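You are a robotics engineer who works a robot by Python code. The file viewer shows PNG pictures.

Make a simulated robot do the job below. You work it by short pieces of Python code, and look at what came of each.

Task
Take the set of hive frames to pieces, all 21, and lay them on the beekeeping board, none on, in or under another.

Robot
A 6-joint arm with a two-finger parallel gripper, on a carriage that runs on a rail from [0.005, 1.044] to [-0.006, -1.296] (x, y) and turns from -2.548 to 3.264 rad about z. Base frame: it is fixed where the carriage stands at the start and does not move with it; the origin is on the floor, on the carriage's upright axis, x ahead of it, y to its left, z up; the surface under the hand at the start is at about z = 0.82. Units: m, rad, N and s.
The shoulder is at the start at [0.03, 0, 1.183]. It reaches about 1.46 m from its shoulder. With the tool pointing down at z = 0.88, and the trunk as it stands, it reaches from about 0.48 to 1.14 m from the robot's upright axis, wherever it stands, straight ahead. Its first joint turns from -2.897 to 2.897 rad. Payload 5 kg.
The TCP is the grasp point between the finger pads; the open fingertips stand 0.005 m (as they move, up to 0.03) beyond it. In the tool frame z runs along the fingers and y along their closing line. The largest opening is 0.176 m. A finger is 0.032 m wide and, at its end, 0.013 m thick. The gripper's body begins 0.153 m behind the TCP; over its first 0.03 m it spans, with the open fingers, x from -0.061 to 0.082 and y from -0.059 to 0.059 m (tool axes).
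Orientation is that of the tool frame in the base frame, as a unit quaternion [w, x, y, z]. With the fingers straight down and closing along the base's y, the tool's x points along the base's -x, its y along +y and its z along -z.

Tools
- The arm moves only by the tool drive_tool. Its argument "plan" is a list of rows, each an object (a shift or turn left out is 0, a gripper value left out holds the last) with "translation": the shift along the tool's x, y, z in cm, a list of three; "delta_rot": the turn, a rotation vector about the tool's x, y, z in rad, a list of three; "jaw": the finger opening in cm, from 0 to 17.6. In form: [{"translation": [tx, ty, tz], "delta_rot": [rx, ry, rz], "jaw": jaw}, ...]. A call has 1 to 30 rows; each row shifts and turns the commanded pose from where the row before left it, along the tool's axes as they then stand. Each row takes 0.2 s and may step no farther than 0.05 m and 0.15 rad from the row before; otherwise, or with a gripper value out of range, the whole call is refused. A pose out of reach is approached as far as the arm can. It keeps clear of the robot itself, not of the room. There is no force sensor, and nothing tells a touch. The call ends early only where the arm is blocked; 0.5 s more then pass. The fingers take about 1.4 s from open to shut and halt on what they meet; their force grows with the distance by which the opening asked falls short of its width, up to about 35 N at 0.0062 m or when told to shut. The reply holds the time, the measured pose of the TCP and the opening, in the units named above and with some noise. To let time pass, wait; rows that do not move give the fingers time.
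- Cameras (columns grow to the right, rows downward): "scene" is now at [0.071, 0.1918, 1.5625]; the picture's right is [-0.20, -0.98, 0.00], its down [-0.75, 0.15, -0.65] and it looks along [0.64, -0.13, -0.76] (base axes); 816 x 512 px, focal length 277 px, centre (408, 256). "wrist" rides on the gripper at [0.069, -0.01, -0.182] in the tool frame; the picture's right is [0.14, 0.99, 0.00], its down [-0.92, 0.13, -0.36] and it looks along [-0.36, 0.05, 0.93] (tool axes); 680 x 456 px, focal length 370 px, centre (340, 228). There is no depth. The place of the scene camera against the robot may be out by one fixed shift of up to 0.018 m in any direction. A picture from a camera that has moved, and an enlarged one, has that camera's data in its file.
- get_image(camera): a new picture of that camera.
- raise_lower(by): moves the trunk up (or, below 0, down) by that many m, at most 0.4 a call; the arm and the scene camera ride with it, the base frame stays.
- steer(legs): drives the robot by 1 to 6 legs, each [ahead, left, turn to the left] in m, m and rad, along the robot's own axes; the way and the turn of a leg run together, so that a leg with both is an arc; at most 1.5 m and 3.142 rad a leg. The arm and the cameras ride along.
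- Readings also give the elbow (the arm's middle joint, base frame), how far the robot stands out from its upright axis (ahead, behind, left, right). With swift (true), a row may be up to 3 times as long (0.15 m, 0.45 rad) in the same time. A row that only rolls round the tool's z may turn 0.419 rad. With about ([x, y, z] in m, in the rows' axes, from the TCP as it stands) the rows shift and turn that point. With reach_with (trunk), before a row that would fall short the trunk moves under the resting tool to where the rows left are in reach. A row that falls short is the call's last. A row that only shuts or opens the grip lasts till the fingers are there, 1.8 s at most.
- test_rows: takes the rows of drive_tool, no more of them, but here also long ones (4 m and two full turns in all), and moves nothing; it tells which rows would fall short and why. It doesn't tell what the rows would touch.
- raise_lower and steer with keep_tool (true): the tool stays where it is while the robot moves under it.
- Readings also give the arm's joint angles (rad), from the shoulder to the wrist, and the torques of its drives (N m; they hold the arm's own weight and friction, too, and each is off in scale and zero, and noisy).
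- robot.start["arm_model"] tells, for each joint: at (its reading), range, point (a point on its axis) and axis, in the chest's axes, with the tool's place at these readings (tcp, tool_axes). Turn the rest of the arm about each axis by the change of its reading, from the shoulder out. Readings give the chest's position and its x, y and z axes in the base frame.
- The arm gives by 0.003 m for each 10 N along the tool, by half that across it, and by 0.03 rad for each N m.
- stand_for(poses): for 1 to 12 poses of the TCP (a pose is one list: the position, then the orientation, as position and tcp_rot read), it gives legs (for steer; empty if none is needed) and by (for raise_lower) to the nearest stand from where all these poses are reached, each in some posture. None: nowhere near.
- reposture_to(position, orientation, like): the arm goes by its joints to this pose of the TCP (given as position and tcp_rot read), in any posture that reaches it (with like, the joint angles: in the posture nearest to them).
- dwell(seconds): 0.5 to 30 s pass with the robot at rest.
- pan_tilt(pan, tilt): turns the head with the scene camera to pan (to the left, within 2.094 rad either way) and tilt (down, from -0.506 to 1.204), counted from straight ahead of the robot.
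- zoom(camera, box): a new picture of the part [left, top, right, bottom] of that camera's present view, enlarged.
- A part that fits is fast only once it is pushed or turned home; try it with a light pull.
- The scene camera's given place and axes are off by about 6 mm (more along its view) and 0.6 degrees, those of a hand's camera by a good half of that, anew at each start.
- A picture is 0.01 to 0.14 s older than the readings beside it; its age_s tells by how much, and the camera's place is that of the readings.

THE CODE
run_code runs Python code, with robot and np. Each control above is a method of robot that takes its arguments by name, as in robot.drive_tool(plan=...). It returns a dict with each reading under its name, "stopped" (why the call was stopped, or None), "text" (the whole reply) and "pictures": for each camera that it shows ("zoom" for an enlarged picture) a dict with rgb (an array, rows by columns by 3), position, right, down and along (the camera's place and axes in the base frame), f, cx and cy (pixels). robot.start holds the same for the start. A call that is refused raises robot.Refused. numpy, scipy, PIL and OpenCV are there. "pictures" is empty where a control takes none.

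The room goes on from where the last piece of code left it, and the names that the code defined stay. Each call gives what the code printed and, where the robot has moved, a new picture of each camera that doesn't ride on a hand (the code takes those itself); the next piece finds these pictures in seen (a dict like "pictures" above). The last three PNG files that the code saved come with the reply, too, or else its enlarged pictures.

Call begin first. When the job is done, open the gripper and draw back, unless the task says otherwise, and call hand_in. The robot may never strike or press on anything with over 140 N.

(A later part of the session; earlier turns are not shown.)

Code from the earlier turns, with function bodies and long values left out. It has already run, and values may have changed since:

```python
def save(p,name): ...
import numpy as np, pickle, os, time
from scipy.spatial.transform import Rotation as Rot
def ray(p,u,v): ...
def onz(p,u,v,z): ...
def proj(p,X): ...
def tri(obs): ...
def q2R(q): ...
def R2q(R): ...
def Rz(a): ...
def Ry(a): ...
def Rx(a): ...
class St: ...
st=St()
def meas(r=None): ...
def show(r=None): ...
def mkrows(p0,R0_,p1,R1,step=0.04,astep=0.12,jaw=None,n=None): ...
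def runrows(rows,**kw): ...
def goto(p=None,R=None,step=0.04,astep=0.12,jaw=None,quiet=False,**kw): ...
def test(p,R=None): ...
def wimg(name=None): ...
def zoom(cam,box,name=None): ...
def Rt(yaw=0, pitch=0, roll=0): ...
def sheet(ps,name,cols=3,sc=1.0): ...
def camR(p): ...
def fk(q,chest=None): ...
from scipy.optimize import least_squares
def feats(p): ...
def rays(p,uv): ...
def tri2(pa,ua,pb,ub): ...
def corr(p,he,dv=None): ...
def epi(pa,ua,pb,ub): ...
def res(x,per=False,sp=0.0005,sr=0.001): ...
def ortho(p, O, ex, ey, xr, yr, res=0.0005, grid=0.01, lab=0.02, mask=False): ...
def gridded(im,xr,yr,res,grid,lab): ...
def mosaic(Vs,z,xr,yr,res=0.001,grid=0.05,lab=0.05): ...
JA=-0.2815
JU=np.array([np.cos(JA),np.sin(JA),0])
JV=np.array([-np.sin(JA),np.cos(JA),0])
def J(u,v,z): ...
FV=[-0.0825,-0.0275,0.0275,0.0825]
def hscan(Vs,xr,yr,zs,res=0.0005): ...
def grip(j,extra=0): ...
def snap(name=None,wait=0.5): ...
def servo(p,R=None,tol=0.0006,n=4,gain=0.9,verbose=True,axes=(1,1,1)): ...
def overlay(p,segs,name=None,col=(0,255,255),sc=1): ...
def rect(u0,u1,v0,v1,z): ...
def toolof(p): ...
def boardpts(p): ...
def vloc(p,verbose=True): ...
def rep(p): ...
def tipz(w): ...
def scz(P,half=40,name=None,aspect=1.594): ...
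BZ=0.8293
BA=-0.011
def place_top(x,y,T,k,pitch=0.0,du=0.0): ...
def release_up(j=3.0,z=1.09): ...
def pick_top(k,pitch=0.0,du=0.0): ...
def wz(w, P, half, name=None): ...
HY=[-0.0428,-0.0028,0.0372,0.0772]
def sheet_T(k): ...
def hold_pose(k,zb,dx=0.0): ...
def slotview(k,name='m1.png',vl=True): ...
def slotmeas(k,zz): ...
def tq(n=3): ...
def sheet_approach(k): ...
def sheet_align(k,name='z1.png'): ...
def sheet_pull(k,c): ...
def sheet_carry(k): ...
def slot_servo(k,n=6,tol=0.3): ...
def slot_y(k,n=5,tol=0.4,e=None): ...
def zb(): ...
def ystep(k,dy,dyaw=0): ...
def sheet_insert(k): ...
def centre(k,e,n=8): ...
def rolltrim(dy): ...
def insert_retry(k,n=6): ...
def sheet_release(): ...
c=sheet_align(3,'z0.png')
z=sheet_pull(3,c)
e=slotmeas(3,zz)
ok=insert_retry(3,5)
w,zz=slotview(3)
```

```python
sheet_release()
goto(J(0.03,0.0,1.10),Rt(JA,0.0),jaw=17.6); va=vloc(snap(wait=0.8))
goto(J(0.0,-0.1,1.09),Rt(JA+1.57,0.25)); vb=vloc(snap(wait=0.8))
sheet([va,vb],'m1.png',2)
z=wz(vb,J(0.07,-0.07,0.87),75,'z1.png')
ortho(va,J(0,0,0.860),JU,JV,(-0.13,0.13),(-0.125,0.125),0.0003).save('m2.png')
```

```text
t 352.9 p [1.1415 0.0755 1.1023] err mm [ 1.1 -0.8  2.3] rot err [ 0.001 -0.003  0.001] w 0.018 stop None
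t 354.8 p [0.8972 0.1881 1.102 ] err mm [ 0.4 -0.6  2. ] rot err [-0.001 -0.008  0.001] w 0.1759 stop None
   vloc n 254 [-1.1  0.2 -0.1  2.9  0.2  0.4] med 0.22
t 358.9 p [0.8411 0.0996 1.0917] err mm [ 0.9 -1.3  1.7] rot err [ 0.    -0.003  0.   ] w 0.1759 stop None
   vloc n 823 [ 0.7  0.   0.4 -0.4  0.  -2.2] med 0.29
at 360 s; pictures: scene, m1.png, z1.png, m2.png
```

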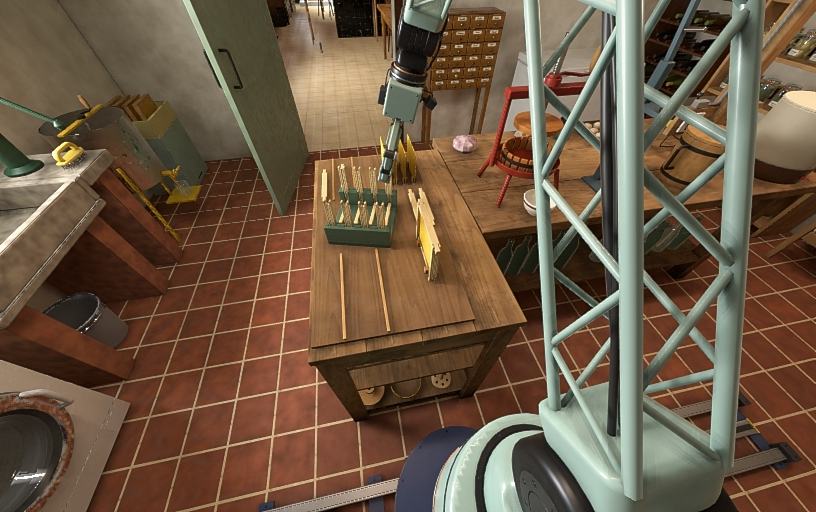

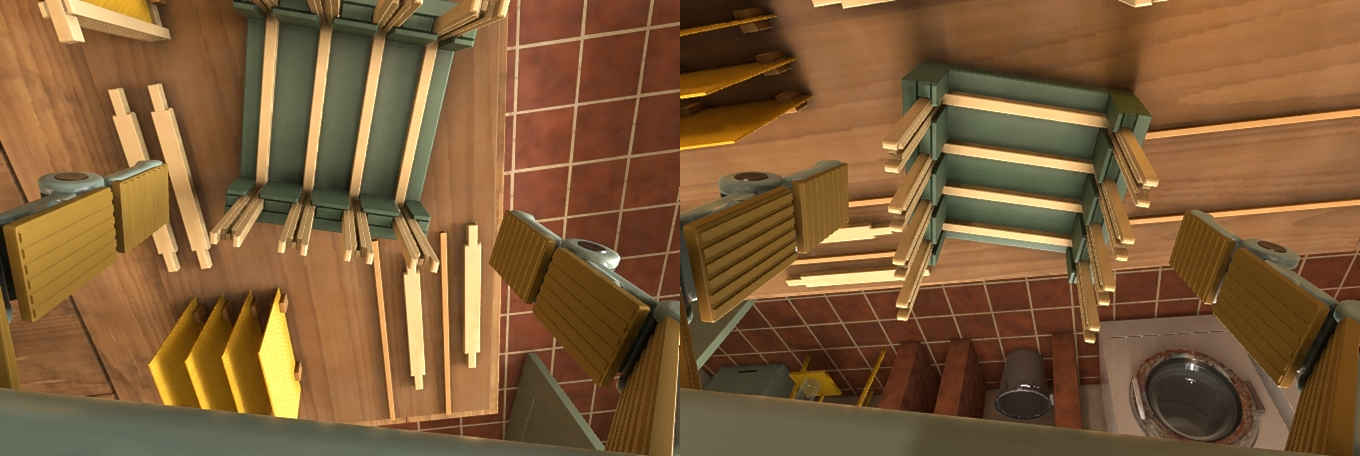

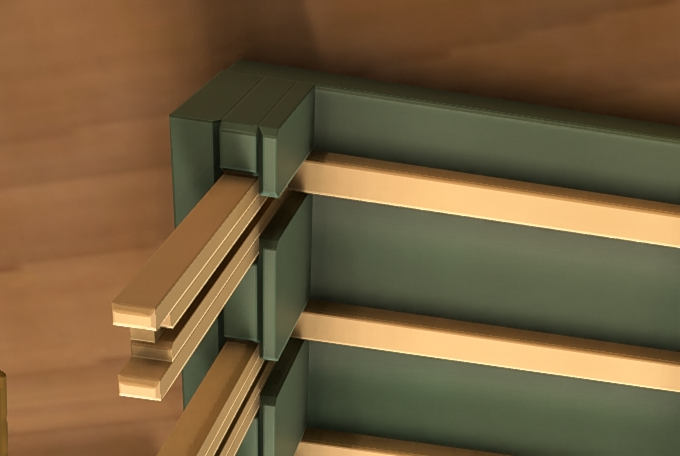

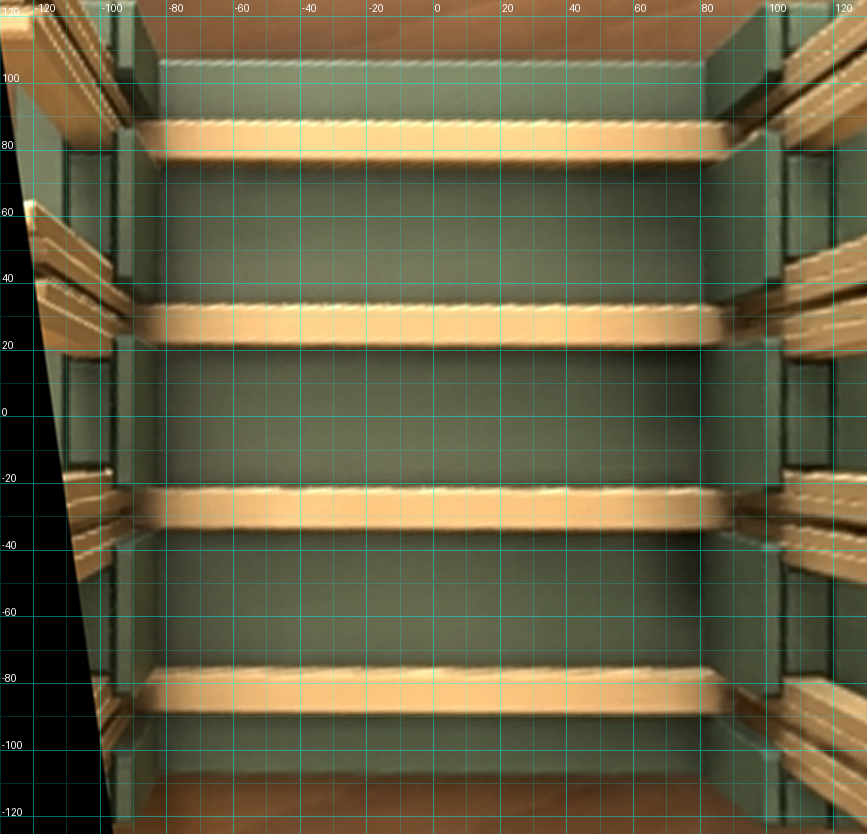

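```python
sheet([ortho(p,J(0,0,z),JU,JV,(0.06,0.13),(-0.12,-0.01),0.00025) for z in (0.849,0.909) for p in (va,vb)],'m1.png',4)
TH=np.radians(60); PH=TH-np.pi/2; ZG=0.975; EU=[-0.0945,0.0945]
def end_pick(side,k,du=0,dv=0):
    R=Rt(JA,TH); corner=J(EU[side]+0.0045+du,FV[k]+dv,ZG)
    return corner+R[:,0]*0.016-R[:,2]*tipz(0.024),R
def end_place(xc,yc,yaw,gap=0.001):
    # (xc,yc): middle of the bar; its lower end points along -yaw direction
    R=Rt(yaw,PH); d=np.array([np.cos(yaw),np.sin(yaw),0])
    corner=np.array([xc,yc,BZ+gap+0.0005])+d*(ZG-0.929)
    return corner+R[:,0]*0.016-R[:,2]*tipz(0.024),R
def ik(p,R,q0):
    idx=[0,1,3,4,5,6]
    def f(x):
        q=np.zeros(7);q[idx]=x;pf,Rf=fk(q); return np.r_[pf-p,0.3*Rot.from_matrix(Rf@R.T).as_rotvec()]
    s=least_squares(f,np.array(q0)[idx]); q=np.zeros(7);q[idx]=s.x; return q,np.abs(s.fun).max()
def simpath(poses,q=None,p=None,R=None,verbose=True):
    q=np.array(st.last['joint angles']) if q is None else q; p=st.p if p is None else p; R=st.R if R is None else R
    for P,Rn in poses:
        rv=Rot.from_matrix(R.T@Rn).as_rotvec(); n=int(max(2,np.linalg.norm(rv)/0.1,np.linalg.norm(P-p)/0.04)); mx=0; mn=9
        for i in range(1,n+1):
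            qn,e=ik(p+(P-p)*i/n,R@Rot.from_rotvec(rv*i/n).as_matrix(),q); mx=max(mx,np.abs(qn-q).max()); q=qn; mn=min(mn,abs(q[5]))
        p,R=np.array(P),Rn
        if verbose: print(np.round(P,3),np.round(q,2),'maxstep %.2f minq5 %.2f err %.4f'%(mx,mn,e))
    return q
def testpath(poses):
    p,R=st.p,st.R;rows=[]
    for P,Rn in poses: rows+=mkrows(p,R,np.array(P),Rn,n=1);p,R=np.array(P),Rn
    return robot.test_rows(plan=rows)['text']
Pp,Rp=end_pick(0,0); Pl,Rl=end_place(0.51,0.141,BA)
path=[(np.array([0.72,0.16,1.12]),Rt(JA,0.0)),(Pp+[-0.04,0.012,0.1],Rp),(Pp,Rp),(Pp+[0,0,0.09],Rp),(np.array([0.66,0.17,1.08]),Rp),(np.array([0.6,0.15,1.05]),Rl),(Pl,Rl)]
simpath(path); print(testpath(path))
for s,k in ((0,3),(1,0),(1,3)):
    P2,R2=end_pick(s,k); simpath(path[:2]+[(P2,R2)]); print(testpath(path[:2]+[(P2,R2)]))
```

```text
[0.72 0.16 1.12] [-0.23  0.47  0.    1.85  0.    0.82  0.51] maxstep 0.14 minq5 0.71 err 0.0000
[0.687 0.164 1.076] [-0.57  0.56  0.    2.53 -2.26  1.01  3.1 ] maxstep 0.52 minq5 0.33 err 0.0000
[0.727 0.152 0.976] [-0.51  0.78  0.    2.48 -2.39  1.13  3.23] maxstep 0.11 minq5 1.07 err 0.0000
[0.727 0.152 1.066] [-0.51  0.59  0.    2.47 -2.32  0.99  3.08] maxstep 0.09 minq5 0.99 err 0.0000
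[0.66 0.17 1.08] [-0.62  0.54  0.    2.57 -2.23  1.03  3.11] maxstep 0.06 minq5 1.01 err 0.0000
[0.6  0.15 1.05] [-0.2   0.64  0.    1.83  0.11  1.19  0.14] maxstep 0.51 minq5 0.29 err 0.0000
[0.557 0.14  0.864] [-0.2   0.84  0.    1.98  0.14  0.85  0.09] maxstep 0.09 minq5 0.85 err 0.0000
would fall short: row 2, 3, 4, 5 (row 2: joint 6 at its end (1 is at the shoulder); short by 0.005 m and 0.052 rad; another posture of the arm reaches the last pose; with reach_with the robot looks for a place from which the rows are in reach)
[0.72 0.16 1.12] [-0.23  0.47  0.    1.85  0.    0.82  0.51] maxstep 0.14 minq5 0.71 err 0.0000
[0.687 0.164 1.076] [-0.57  0.56  0.    2.53 -2.26  1.01  3.1 ] maxstep 0.52 minq5 0.33 err 0.0000
[0.773 0.31  0.976] [-0.7   0.8   0.    2.2  -2.09  0.97  3.  ] maxstep 0.09 minq5 0.97 err 0.0000
would fall short: row 2, 3 (row 2: joint 6 at its end (1 is at the shoulder); short by 0.005 m and 0.052 rad; another posture of the arm reaches the last pose; with reach_with the robot looks for a place from which the rows are in reach)
[0.72 0.16 1.12] [-0.23  0.47  0.    1.85  0.    0.82  0.51] maxstep 0.14 minq5 0.71 err 0.0000
[0.687 0.164 1.076] [-0.57  0.56  0.    2.53 -2.26  1.01  3.1 ] maxstep 0.52 minq5 0.33 err 0.0000
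[0.908 0.099 0.976] [-0.29  0.81  0.    2.16 -2.5   0.9   3.02] maxstep 0.07 minq5 0.90 err 0.0000
would fall short: row 2, 3 (row 2: joint 6 at its end (1 is at the shoulder); short by 0.005 m and 0.052 rad; another posture of the arm reaches the last pose; with reach_with the robot looks for a place from which the rows are in reach)
[0.72 0.16 1.12] [-0.23  0.47  0.    1.85  0.    0.82  0.51] maxstep 0.14 minq5 0.71 err 0.0000
[0.687 0.164 1.076] [-0.57  0.56  0.    2.53 -2.26  1.01  3.1 ] maxstep 0.52 minq5 0.33 err 0.0000
[0.954 0.258 0.976] [-0.48  0.87  0.    1.92 -2.17  0.81  2.81] maxstep 0.10 minq5 0.81 err 0.0000
would fall short: row 2, 3 (row 2: joint 6 at its end (1 is at the shoulder); short by 0.005 m and 0.052 rad; another posture of the arm reaches the last pose; with reach_with the robot looks for a place from which the rows are in reach)
at 360 s; pictures: scene, m1.png
```

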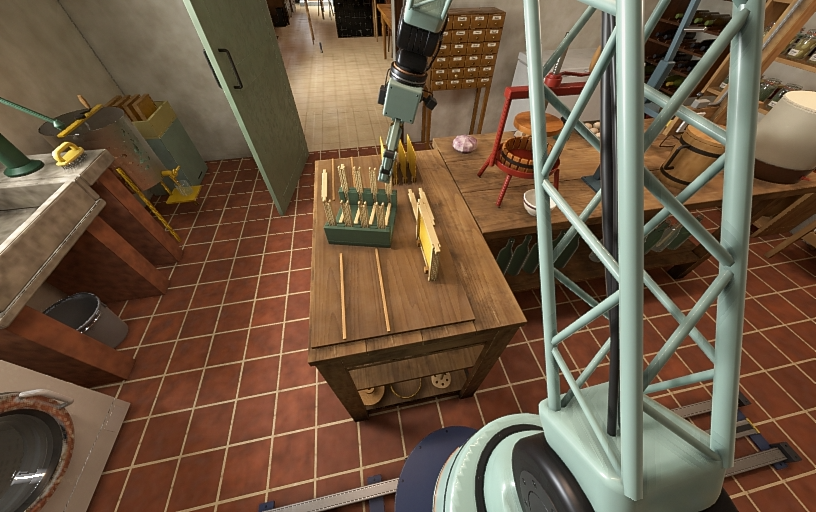

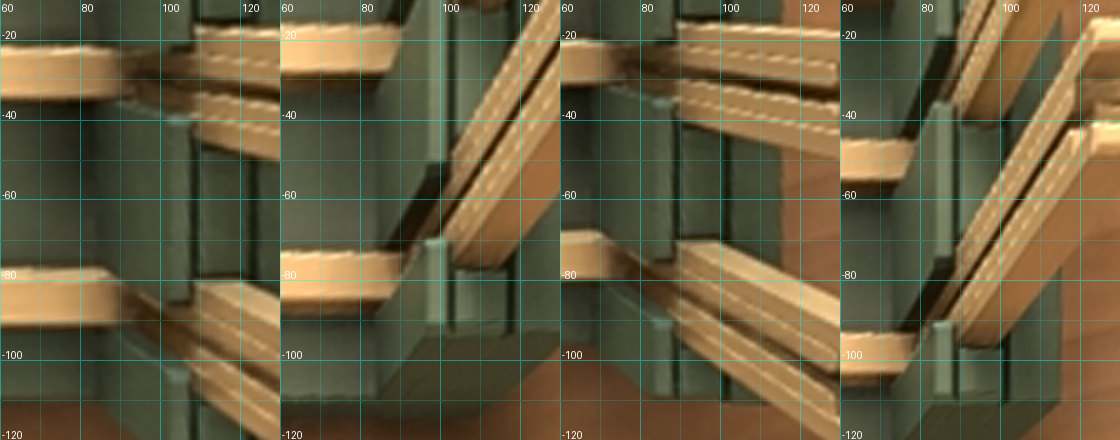

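```python
CH=np.array([0.0002,-0.0008,1.1824])
def ik(p,R,q0):
    idx=[0,1,3,4,5,6]
    def f(x):
        q=np.zeros(7);q[idx]=x;pf,Rf=fk(q,CH); return np.r_[pf-p,0.3*Rot.from_matrix(Rf@R.T).as_rotvec()]
    s=least_squares(f,np.array(q0)[idx]); q=np.zeros(7);q[idx]=s.x; return q,np.abs(s.fun).max()
for th,dy,dz in ((50,0,0),(55,0,-0.12),(55,-0.2,0),(60,-0.25,-0.1),(55,-0.2,-0.1)):
    TH=np.radians(th); PH=TH-np.pi/2; CH=np.array([0.0002,-0.0008+dy,1.1824+dz]); print('----',th,dy,dz)
    q,_=ik(np.array([0.72,0.16,1.12]),Rt(JA),[-0.23,0.47,0,1.85,0,0.82,0.51])
    Pp,Rp=end_pick(0,0); Pl,Rl=end_place(0.51,0.141,BA); P2,_=end_pick(1,0)
    simpath([(Pp+[-0.04,0.012,0.06],Rp),(Pp,Rp),(P2,Rp),(Pp+[0,0,0.12],Rp),(np.array([0.6,0.15,1.08]),Rl),(Pl,Rl)],q,np.array([0.72,0.16,1.12]),Rt(JA))
CH=np.array([0.0002,-0.0008,1.1824])
```

```text
---- 50 0 0
[0.687 0.164 1.041] [-0.52  0.54  0.    2.48 -2.26  0.79  3.02] maxstep 0.61 minq5 0.31 err 0.0000
[0.727 0.152 0.981] [-0.46  0.67  0.    2.43 -2.37  0.84  3.1 ] maxstep 0.07 minq5 0.82 err 0.0000
[0.909 0.099 0.981] [-0.26  0.74  0.    2.09 -2.4   0.63  2.87] maxstep 0.09 minq5 0.63 err 0.0000
[0.727 0.152 1.101] [-0.46  0.44  0.    2.39 -2.16  0.67  2.81] maxstep 0.07 minq5 0.64 err 0.0000
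[0.6  0.15 1.08] [-0.19  0.69  0.    1.71  0.13  1.42  0.13] maxstep 0.48 minq5 0.33 err 0.0000
[0.562 0.14  0.863] [-0.18  0.92  0.    1.84  0.14  1.07  0.08] maxstep 0.08 minq5 1.07 err 0.0000
---- 55 0 -0.12
[0.687 0.164 1.039] [-0.55  0.35  0.    2.45 -2.07  0.76  2.78] maxstep 0.44 minq5 0.42 err 0.0000
[0.727 0.152 0.979] [-0.48  0.48  0.    2.43 -2.24  0.81  2.92] maxstep 0.09 minq5 0.78 err 0.0000
[0.909 0.099 0.979] [-0.28  0.59  0.    2.11 -2.29  0.62  2.74] maxstep 0.09 minq5 0.62 err 0.0000
[0.727 0.152 1.099] [-0.48  0.27  0.    2.35 -1.95  0.66  2.54] maxstep 0.09 minq5 0.63 err 0.0000
[0.6  0.15 1.08] [-0.19  0.54  0.    1.67  0.12  1.53  0.16] maxstep 0.37 minq5 0.43 err 0.0000
[0.56  0.14  0.864] [-0.19  0.72  0.    1.9   0.13  1.12  0.11] maxstep 0.08 minq5 1.12 err 0.0000
---- 55 -0.2 0
[0.687 0.164 1.039] [-0.84  0.65  0.    2.24 -1.83  0.87  2.84] maxstep 0.34 minq5 0.50 err 0.0000
[0.727 0.152 0.979] [-0.78  0.76  0.    2.2  -1.95  0.88  2.93] maxstep 0.06 minq5 0.87 err 0.0000
[0.909 0.099 0.979] [-0.55  0.82  0.    1.94 -2.04  0.74  2.73] maxstep 0.07 minq5 0.74 err 0.0000
[0.727 0.152 1.099] [-0.78  0.57  0.    2.18 -1.77  0.82  2.66] maxstep 0.07 minq5 0.76 err 0.0000
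[0.6  0.15 1.08] [-0.43  0.72  0.    1.6   0.25  1.39  0.32] maxstep 0.30 minq5 0.51 err 0.0000
[0.56  0.14  0.864] [-0.44  0.93  0.    1.75  0.29  1.04  0.23] maxstep 0.07 minq5 1.04 err 0.0000
---- 60 -0.25 -0.1
[0.687 0.164 1.036] [-0.92  0.56  0.    2.14 -1.66  0.94  2.63] maxstep 0.25 minq5 0.66 err 0.0000
[0.727 0.152 0.976] [-0.86  0.66  0.    2.13 -1.78  0.93  2.74] maxstep 0.06 minq5 0.93 err 0.0000
[0.908 0.099 0.976] [-0.62  0.74  0.    1.89 -1.89  0.8   2.58] maxstep 0.07 minq5 0.80 err 0.0000
[0.727 0.152 1.096] [-0.86  0.49  0.    2.08 -1.62  0.91  2.47] maxstep 0.07 minq5 0.82 err 0.0000
[0.6  0.15 1.08] [-0.5   0.62  0.    1.51  0.25  1.47  0.42] maxstep 0.22 minq5 0.67 err 0.0000
[0.557 0.14  0.864] [-0.51  0.78  0.    1.75  0.29  1.09  0.33] maxstep 0.08 minq5 1.09 err 0.0000
---- 55 -0.2 -0.1
[0.687 0.164 1.039] [-0.84  0.49  0.    2.2  -1.67  0.84  2.58] maxstep 0.29 minq5 0.61 err 0.0000
[0.727 0.152 0.979] [-0.78  0.6   0.    2.18 -1.81  0.83  2.71] maxstep 0.07 minq5 0.83 err 0.0000
[0.909 0.099 0.979] [-0.55  0.69  0.    1.93 -1.88  0.69  2.52] maxstep 0.07 minq5 0.69 err 0.0000
[0.727 0.152 1.099] [-0.78  0.43  0.    2.12 -1.59  0.8   2.39] maxstep 0.07 minq5 0.71 err 0.0000
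[0.6  0.15 1.08] [-0.43  0.64  0.    1.53  0.25  1.54  0.36] maxstep 0.25 minq5 0.63 err 0.0000
[0.56  0.14  0.864] [-0.44  0.8   0.    1.75  0.28  1.17  0.27] maxstep 0.08 minq5 1.17 err 0.0000
at 360 s; pictures: none, as the robot has not moved
```

```python
goto([0.72,0.16,1.14],Rt(JA,0.0))
w=vloc(snap()); rep(w)
r=robot.steer(legs=[[0,-0.22,0]],keep_tool=True); st.last=r; print(r['text'])
r=robot.raise_lower(by=-0.1,keep_tool=True); st.last=r; show(); print(r['chest position'],r['robot x, y, heading'])
CH=np.array(r['chest position'])
w0=snap(); rep(w0); w=vloc(w0); rep(w); save(w,'w1.png')
```

```text
t 362.9 p [0.7199 0.1588 1.1404] err mm [-0.1 -1.2  0.4] rot err [-0.001 -0.008 -0.001] w 0.1759 stop None
   vloc n 823 [ 0.1  0.3  0.9  0.1  1.5 -0.1] med 0.26
   cam-cmd [0.2 0.2 0.8] [ 1.8 -4.3 -0.2]  read-cmd [-0.1 -1.7  0.6]
time: 368.2
position: [0.7189, 0.1587, 1.1404]
tcp_rot: [0.002, 0.14, 0.99, 0.002]
width: 0.1759
joint angles: [-0.501, 0.552, 0.0, 1.644, 0.0, 0.942, 0.784]
joint torques: [1.89, -53.05, 0.15, -20.65, -0.29, 0.8, 0.08]
elbow: [0.3599, -0.0381, 1.7133]
trunk travel left (down, up): [-0.15, 0.2]
robot x, y, heading: [0.0011, -0.2201, 0.004]
stands out: [0.789, 0.247, 1.495, 1.306]
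chest position: [-0.0016, -0.2213, 1.1834]
chest axes: [[1.0, 0.0, 0.0], [0.0, 1.0, 0.0002], [0.0, -0.0002, 1.0]]
head pan, tilt: [-0.197, 0.866]
t 370.4 p [0.7193 0.1578 1.1421] err mm [-0.7 -2.2  2.1] rot err [ 0.004 -0.003  0.001] w 0.1759 stop None
[0.0006, -0.2205, 1.0837] [0.0011, -0.2199, 0.004]
   cam-cmd [ 0.9 -1.4  2.2] [ 1.6 -2.2 -0.3]  read-cmd [-0.7 -2.2  1.6]
   vloc n 863 [-0.4  0.4 -0.2  0.4  0.3  0.3] med 0.27
   cam-cmd [ 0.4 -0.9  2. ] [ 2.1 -1.9  0. ]  read-cmd [-0.7 -2.2  1.6]
at 371 s; pictures: scene, w1.png
```

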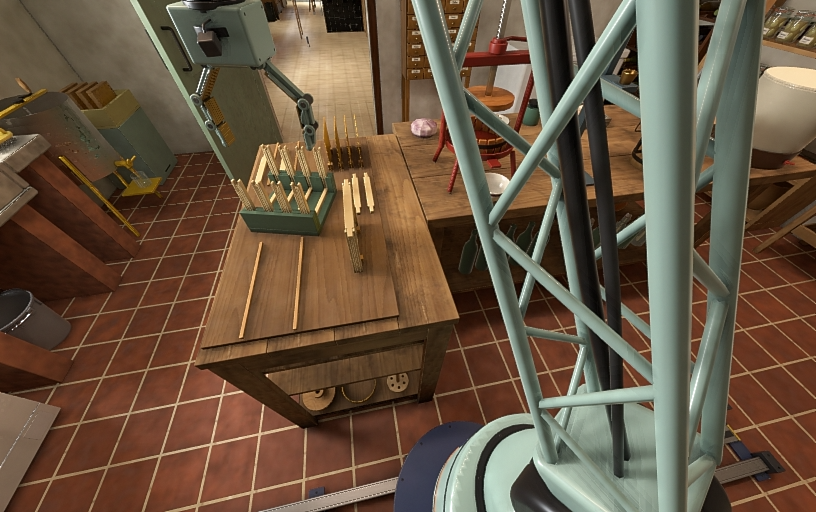

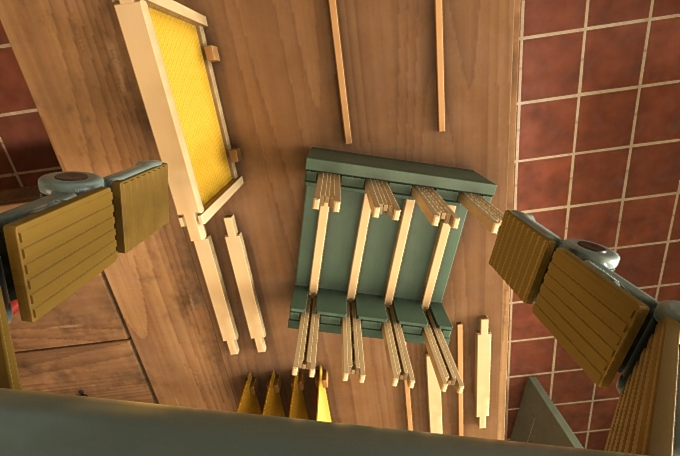

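```python
TH=np.radians(60); PH=TH-np.pi/2
Pp,Rp=end_pick(0,0); Pl,Rl=end_place(0.51,0.141,BA)
pre=Pp-Rp[:,2]*0.04
path=[(pre+[0,0,0.08],Rp),(pre,Rp),(Pp,Rp),(Pp+[0,0,0.09],Rp),(np.array([0.66,0.17,1.08]),Rp),(np.array([0.6,0.15,1.05]),Rl),(Pl,Rl)]
simpath(path); t=testpath(path); print(t); assert t.startswith('every')
goto(pre+[0,0,0.08],Rp,jaw=3.6,astep=0.08); w=snap(); rep(w)
goto(pre,step=0.02); w=snap(); rep(w)
def endbox(side,k):
    u=EU[side]-0.005;v=FV[k]
    return [[J(u,v-.012,0.909),J(u,v-.012,1.009),J(u,v+.012,1.009),J(u,v+.012,0.909)]]
overlay(w,endbox(0,0)+endbox(0,1)+endbox(1,0),'w1.png',sc=2)
scz(Pp,60,'z1.png')
```

```text
[0.693 0.162 1.076] [-0.88  0.49  0.    2.17 -1.66  0.92  2.58] maxstep 0.25 minq5 0.66 err 0.0000
[0.693 0.162 0.996] [-0.88  0.61  0.    2.2  -1.78  0.94  2.76] maxstep 0.10 minq5 0.93 err 0.0000
[0.727 0.152 0.976] [-0.82  0.65  0.    2.18 -1.84  0.93  2.79] maxstep 0.03 minq5 0.93 err 0.0000
[0.727 0.152 1.066] [-0.82  0.51  0.    2.14 -1.71  0.9   2.58] maxstep 0.11 minq5 0.90 err 0.0000
[0.66 0.17 1.08] [-0.93  0.47  0.    2.2  -1.62  0.95  2.58] maxstep 0.05 minq5 0.92 err 0.0000
[0.6  0.15 1.05] [-0.46  0.63  0.    1.58  0.23  1.41  0.38] maxstep 0.24 minq5 0.63 err 0.0000
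[0.557 0.14  0.864] [-0.48  0.77  0.    1.79  0.27  1.07  0.3 ] maxstep 0.09 minq5 1.07 err 0.0000
would fall short: row 5, 6, 7 (row 5: the arm would meet the robot's body; short by 0.017 m and 0.0 rad; another posture of the arm reaches the last pose; with reach_with the robot looks for a place from which the rows are in reach)
Traceback (most recent call last):
  File "code56", line 6, in <module>
    simpath(path); t=testpath(path); print(t); assert t.startswith('every')
                                                      ~~~~~~~~~~~~^^^^^^^^^
AssertionError
at 371 s; pictures: scene
```

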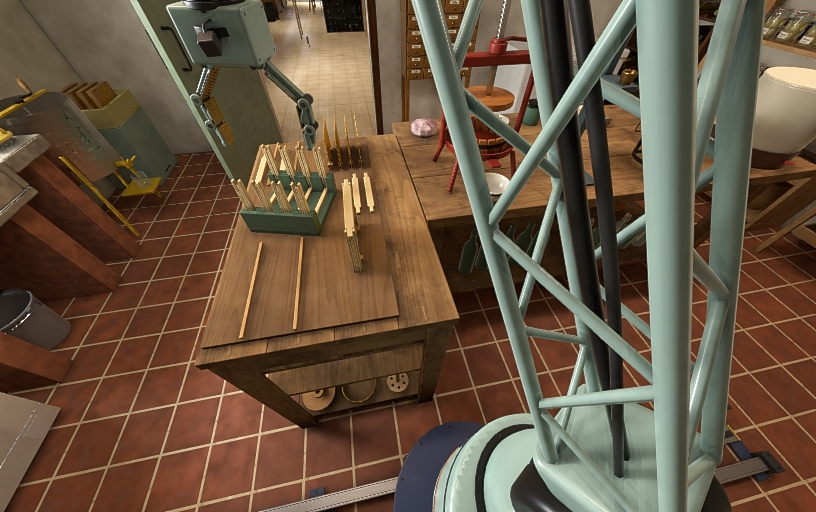

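```python
for s in (0,1):
  for k in range(4):
    Pp,Rp=end_pick(s,k); pre=Pp-Rp[:,2]*0.035
    path=[(pre+[0,0,0.08],Rp),(pre,Rp),(Pp,Rp),(Pp+[0,0,0.09],Rp),(Pp+[0,0,0.18],Rp),(np.array([0.68,0.2,1.12]),Rl),(np.array([0.56,0.2,1.05]),Rl)]
    print(s,k,testpath(path))
```

```text
0 0 would fall short: row 5, 6, 7 (row 5: the arm would meet the robot's body; short by 0.018 m and 0.0 rad; another posture of the arm reaches the last pose; with reach_with the robot looks for a place from which the rows are in reach)
0 1 every row is in reach
0 2 every row is in reach
0 3 every row is in reach
1 0 every row is in reach
1 1 every row is in reach
1 2 every row is in reach
1 3 every row is in reach
at 371 s; pictures: scene
```

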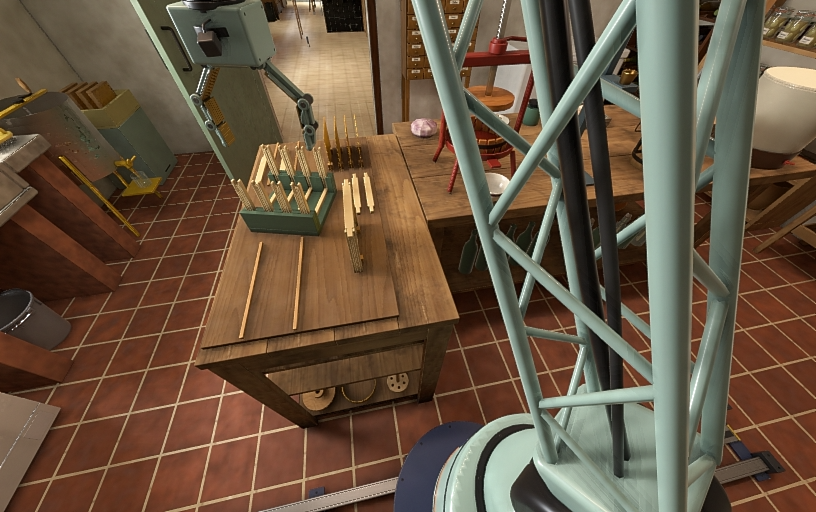

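```python
def end_out_path(Pp,Rp):
    return [(Pp+[0,0,0.085],Rp),(Pp+[0,0,0.11]-JU*0.02,Rt(JA,0.2))]
Pp,Rp=end_pick(0,0); Pl,Rl=end_place(0.51,0.141,BA); pre=Pp-Rp[:,2]*0.035
path=[(pre+[0,0,0.07],Rp),(pre,Rp),(Pp,Rp)]+end_out_path(Pp,Rp)+[(Pl+[0,0,0.2],Rl),(Pl,Rl)]
t=testpath(path); print(t); assert t.startswith('every')
goto(pre+[0,0,0.07],Rp,jaw=3.6,astep=0.08); w=snap(); rep(w)
goto(pre,step=0.02); w=snap(); rep(w)
def endbox(side,k):
    u=EU[side]-0.005;v=FV[k]
    return [[J(u,v-.012,0.909),J(u,v-.012,1.009),J(u,v+.012,1.009),J(u,v+.012,0.909)]]
overlay(w,endbox(0,0)+endbox(0,1)+endbox(1,0),'w1.png',sc=2)
scz(Pp,60,'z1.png')
```

```text
every row is in reach
t 374.3 p [0.6981 0.1603 1.0616] err mm [ 0.5 -0.1 -1.6] rot err [ 0.003 -0.007  0.001] w 0.0365 stop None
   cam-cmd [ 1.4  0.2 -0.6] [ 1.9 -6.1  3.1]  read-cmd [ 0.3 -0.3 -1.4]
t 376.1 p [0.697  0.1625 0.9967] err mm [-0.6  2.1  3.5] rot err [ 0.002 -0.009  0.003] w 0.0365 stop None
   cam-cmd [-1.6  2.1  2. ] [ 0.6 -6.9  2.6]  read-cmd [-0.5  2.   3.1]
at 377 s; pictures: scene, w1.png, z1.png
```

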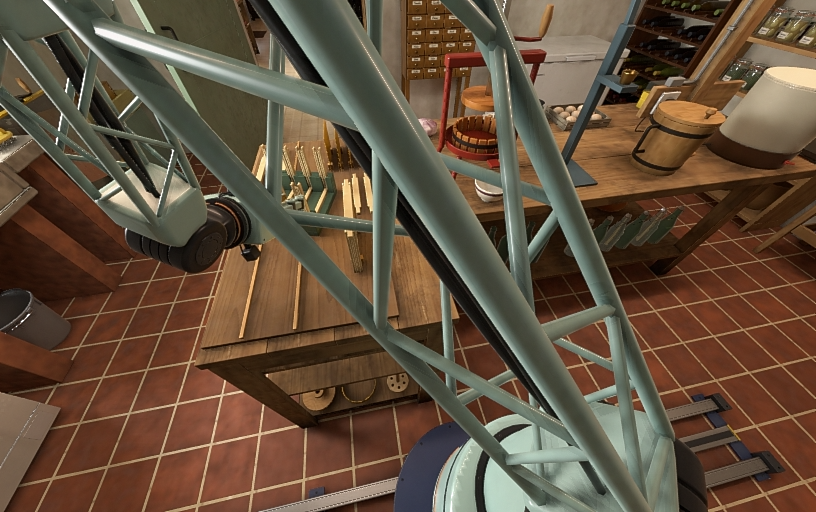

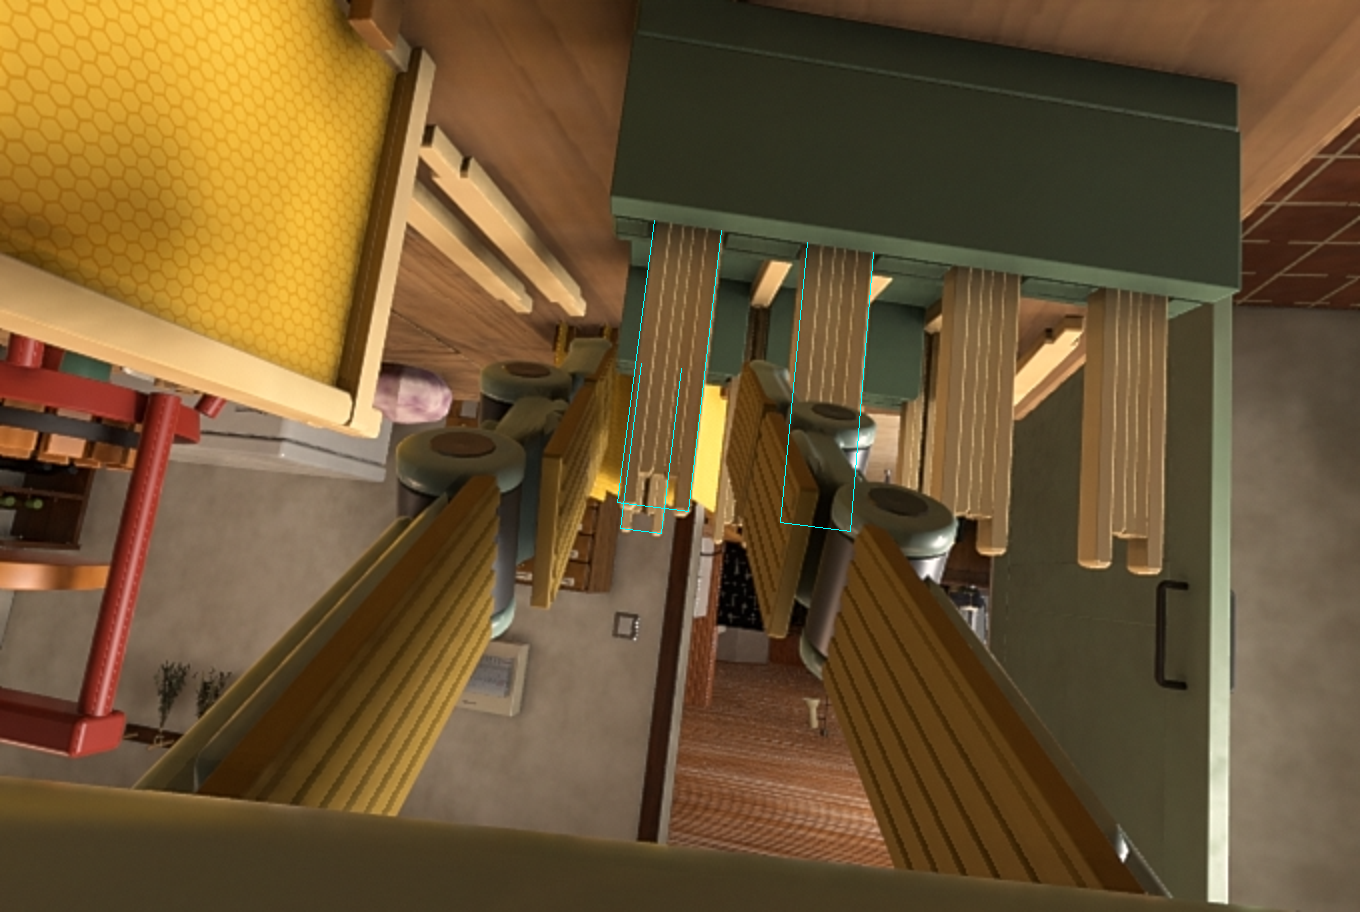

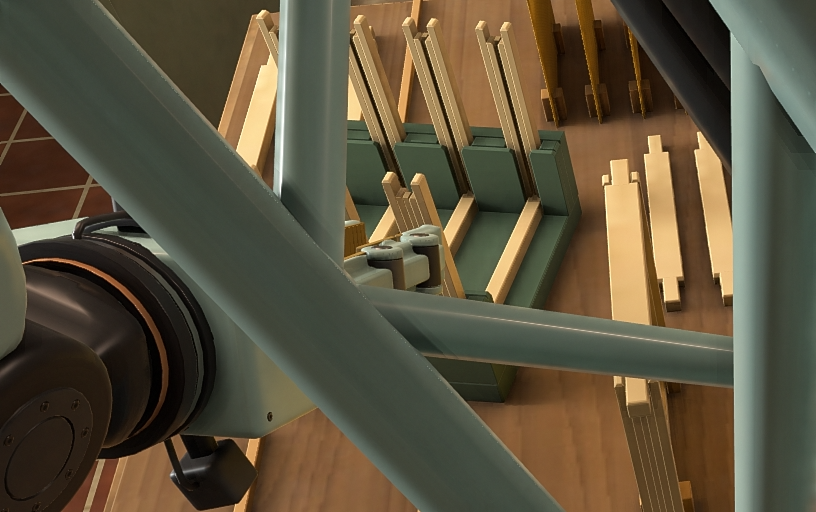

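```python
def tool_est():
    w=snap(); tp,tR=toolof(w); return 0.72*tp+0.28*w['tp'],tR,w
def trim(P,tol=0.0009,n=2):
    for i in range(n+1):
        tp,tR,w=tool_est(); e=P-tp
        if np.abs(e).max()<tol or i==n: break
        goto(st.p+np.clip(e*0.8,-0.004,0.004),quiet=True)
    print('  trim left',np.round(e*1000,1),'rot',np.round(Rot.from_matrix(tR@st.R.T).as_rotvec()*1000,1)); return tp,tR,w
goto(Pp,step=0.008); tp,tR,w=trim(Pp)
grip(2.7); grip(0); print('grip',st.last['width'])
tpg,tRg,w0=tool_est()
goto(st.p+[0,0,0.008],step=0.002,quiet=True); goto(st.p+[0,0,0.012],step=0.004); w1=snap(); print(st.last['width'],tq(2))
sheet([w0,w1],'m1.png',2); scz(Pp+JU*0.03,45,'z1.png')
```

```text
t 377.9 p [0.7271 0.1513 0.9764] err mm [ 0.3 -0.7  0.7] rot err [ 0.002 -0.005  0.   ] w 0.0365 stop None
  trim left [-0.1 -0.2 -0.7] rot [ 1.6 -5.9  1.7]
grip 0.0241
t 383.1 p [0.7275 0.1522 0.9978] err mm [ 0.1 -0.8  2.5] rot err [-0.001 -0.002  0.001] w 0.0241 stop None
0.0241 [  2.1  -49.44   0.33 -13.33  -1.4    3.34   0.13]
at 384 s; pictures: scene, m1.png, z1.png
```

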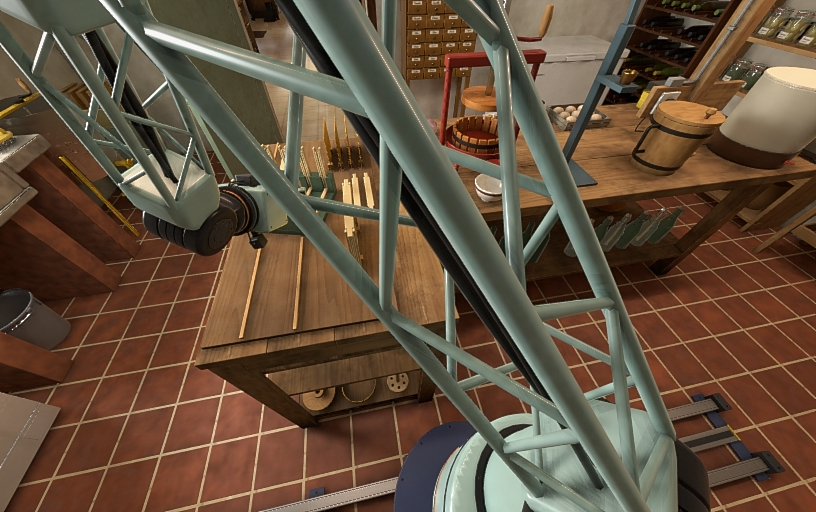

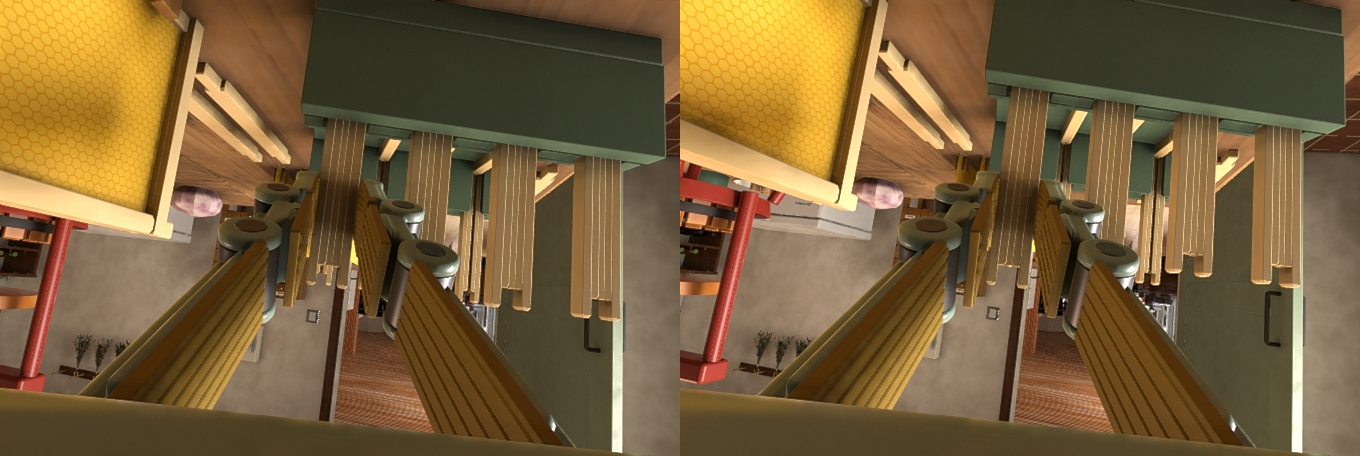

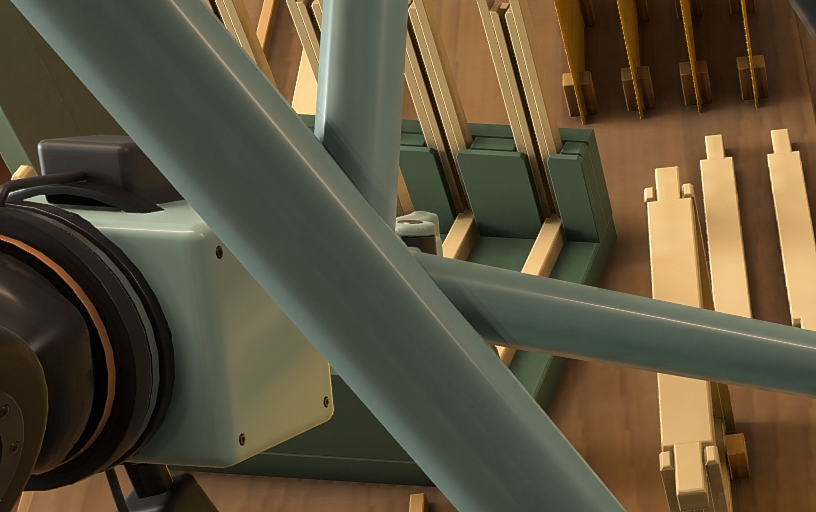

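```python
goto(st.p+[0,0,0.065],step=0.005); w2=snap()
def barmodel(w,side,k,Pg,Rg):
    tp,tR=toolof(w); M=lambda X: tp+tR@Rg.T@(X-Pg)
    out=[]
    for u in (EU[side]-0.005,EU[side]+0.005):
        v=FV[k]; out.append([M(J(u,v+a,z)) for a,z in ((-.012,.849),(-.012,1.009),(.012,1.009),(.012,.849),(-.012,.849))])
    return out
overlay(w2,barmodel(w2,0,0,tpg,tRg)[:1],'w1.png',sc=2)
```

```text
t 387.2 p [0.7284 0.1503 1.0619] err mm [ 1.  -2.7  1.6] rot err [ 0.003 -0.004  0.003] w 0.0241 stop None
at 388 s; pictures: scene, w1.png
```

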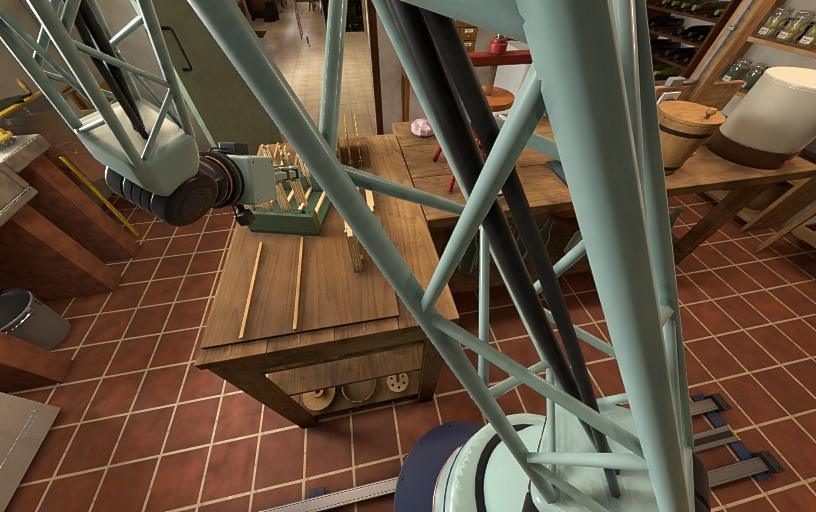

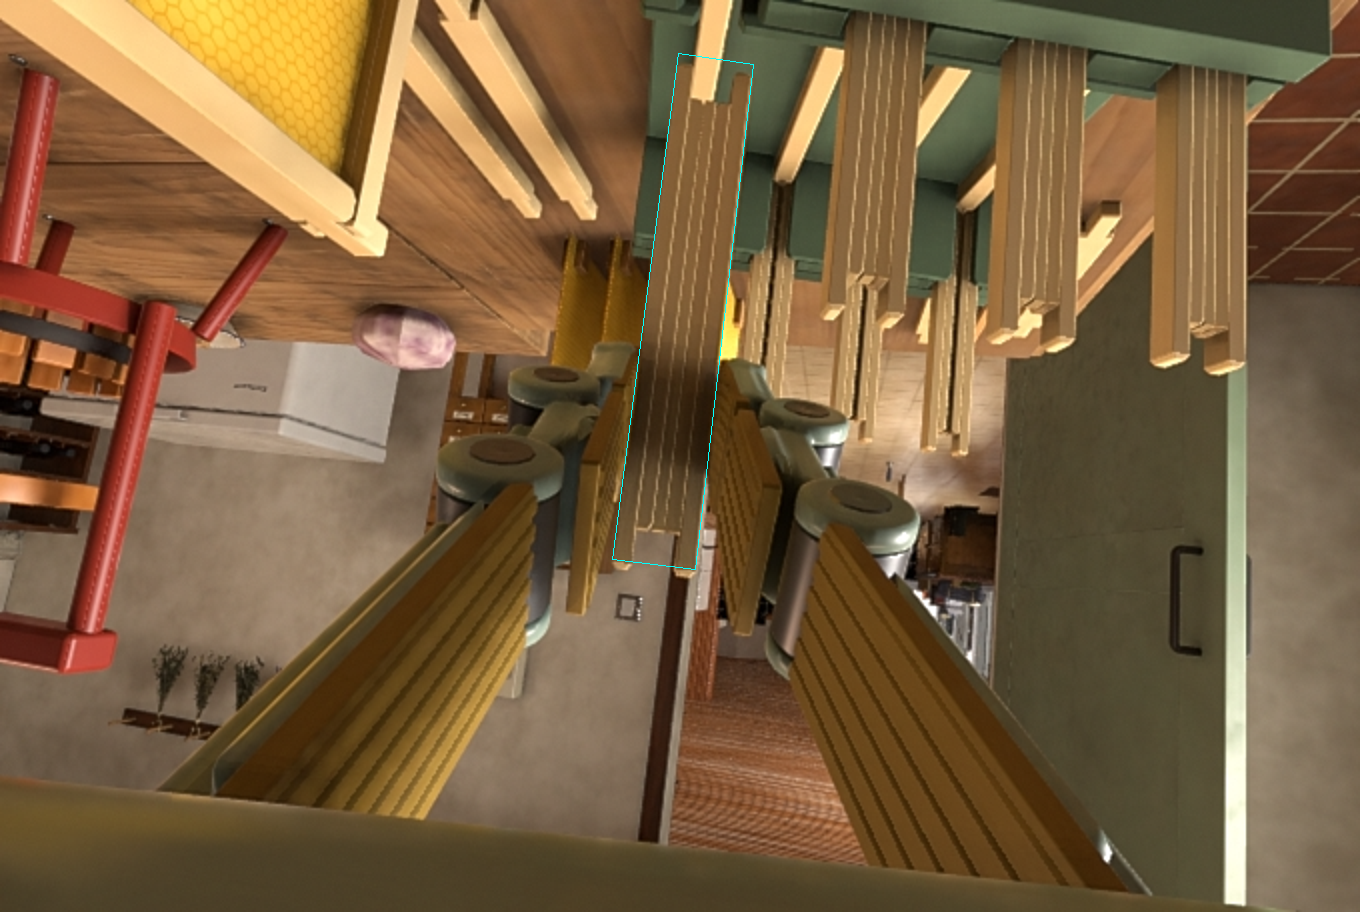

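```python
def end_swing(Pl,Rl):
    path=[(st.p+[0,0,0.025]-JU*0.02,Rt(JA,0.2)),(np.array([Pl[0],Pl[1],1.08]),Rl),(Pl+[0,0,0.04],Rl),(Pl,Rl)]
    t=testpath(path); assert t.startswith('every'),t
    goto(*path[0],astep=0.07,quiet=True); goto(*path[1],astep=0.09,step=0.025,quiet=True); goto(*path[2],step=0.03,quiet=True); goto(Pl+[0,0,0.012],step=0.008)
Pl,Rl=end_place(0.51,0.141,BA); end_swing(Pl,Rl)
tp,tR,w=tool_est(); print(np.round((tp-st.p)*1000,1))
overlay(w,barmodel(w,0,0,tpg,tRg)[:1],'w1.png',sc=2)
scz([0.52,0.141,0.85],42,'z1.png')
```

```text
t 395.9 p [0.5575 0.142  0.8742] err mm [ 0.8  1.5 -1.8] rot err [ 0.001 -0.006  0.   ] w 0.0241 stop None
[ 2.2  1.4 -1.4]
at 396 s; pictures: scene, w1.png, z1.png
```

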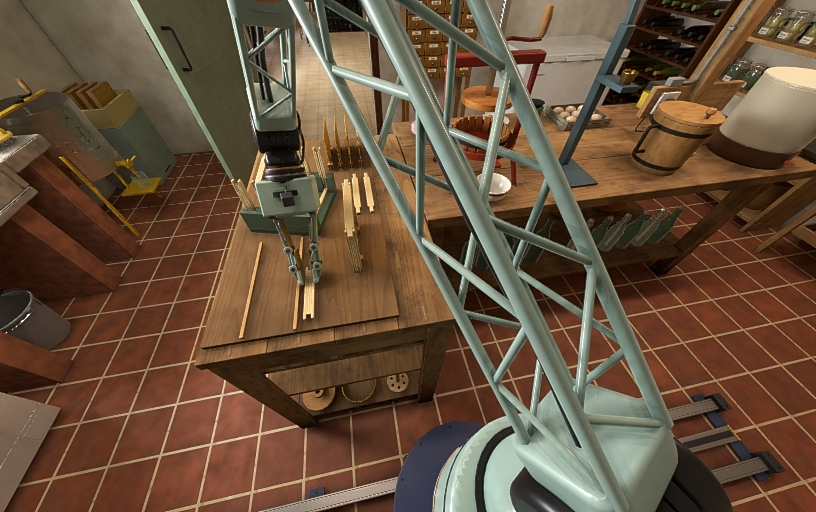

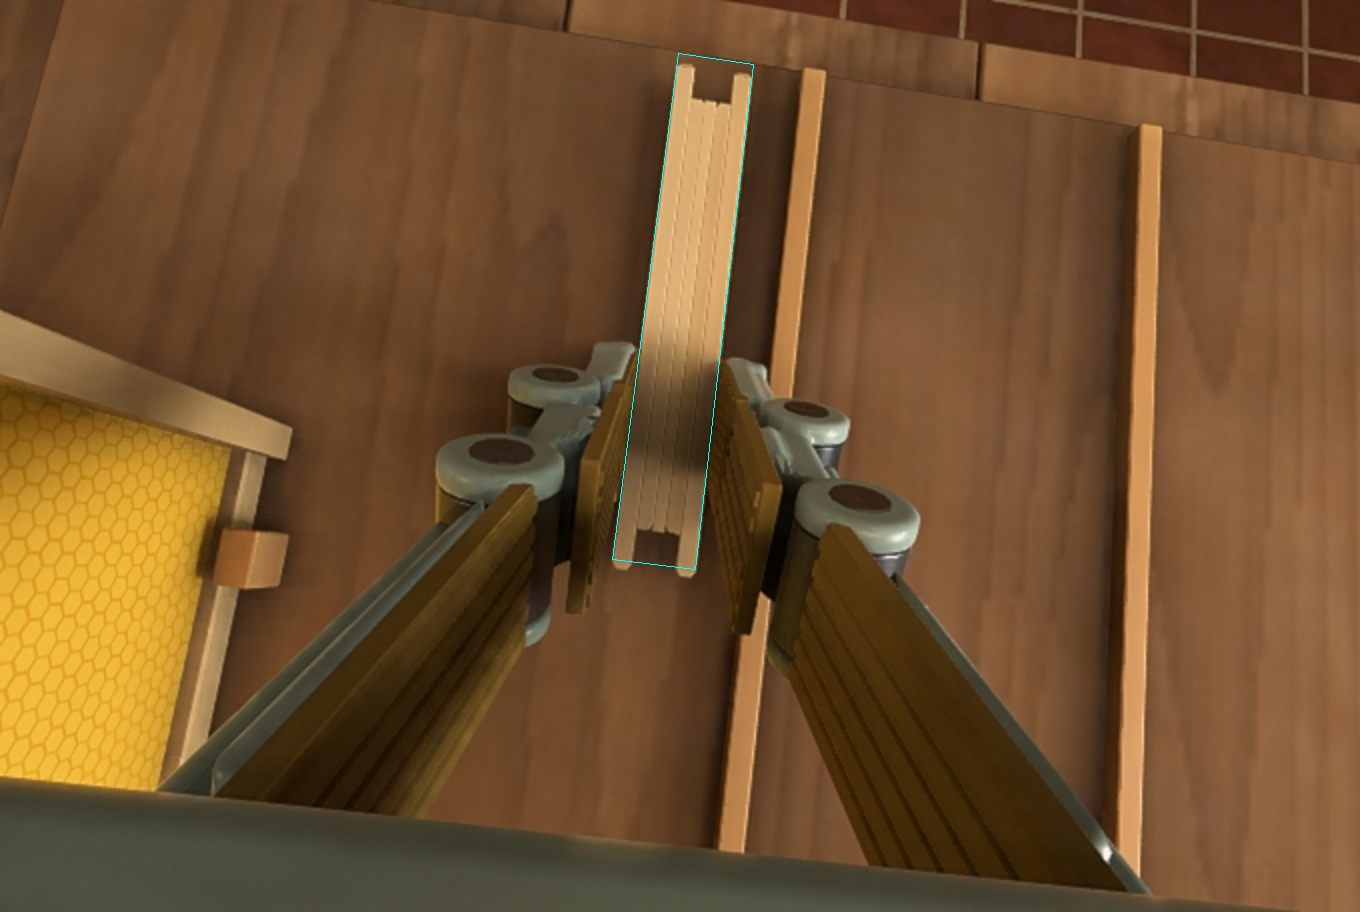

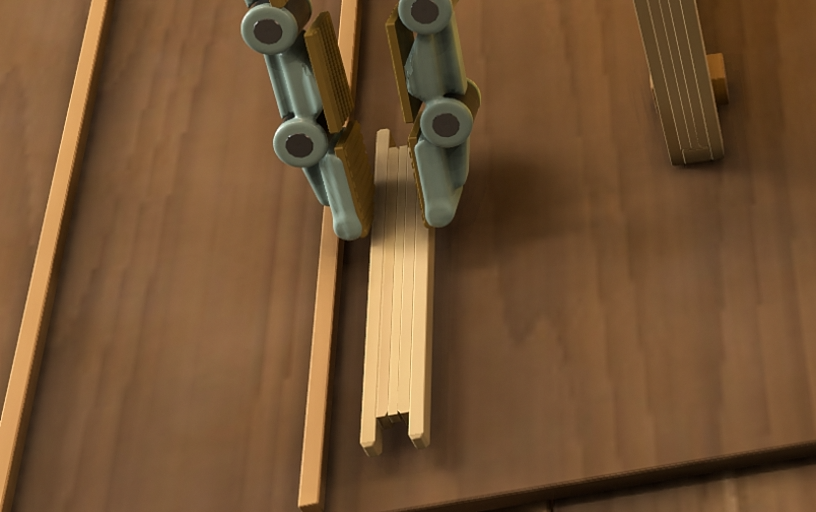

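```python
def jac_force(dt):
    # force at the TCP that explains a change of the joint torques (least squares)
    q=np.array(st.last['joint angles']); p0,_=fk(q,CH); idx=[0,1,3,4,5]; Jm=[]
    for i in idx:
        d=q.copy(); d[i]+=1e-4; Jm.append((fk(d,CH)[0]-p0)/1e-4)
    Jm=np.array(Jm); wgt=1/np.array([0.15,0.3,0.3,0.06,0.08])
    jz=Jm[:,2]*wgt; return float(jz@(np.array(dt)[idx]*wgt)/(jz@jz))*-1
def set_down(P,maxover=0.002,thr=2.0):
    goto(P+[0,0,0.006],step=0.004,quiet=True)
    tp,tR,w=tool_est(); off=np.clip(P+[0,0,0.006]-tp,-0.003,0.003); off[:2]*=0.7
    t0=tq(2); log=[]
    for h in (0.003,0.0015,0.0,-0.001,-0.002):
        if -h>maxover+1e-9: break
        goto(P+off+[0,0,h],step=0.002,quiet=True); F=jac_force(tq(2)-t0); log.append((h*1000,round(F,1)))
        if F>thr: break
    print('  set down',log,'off',np.round(off*1000,1))
Pl,Rl=end_place(0.51,0.136,BA); set_down(Pl)
w1=snap(); z1=scz([0.52,0.141,0.85],42)
sheet([w1,z1],'m1.png',2,0.85)
```

```text
set down [(3.0, -0.5), (1.5, 0.4), (0.0, 2.6)] off [-1.  -0.1  0.4]
at 402 s; pictures: scene, m1.png
```

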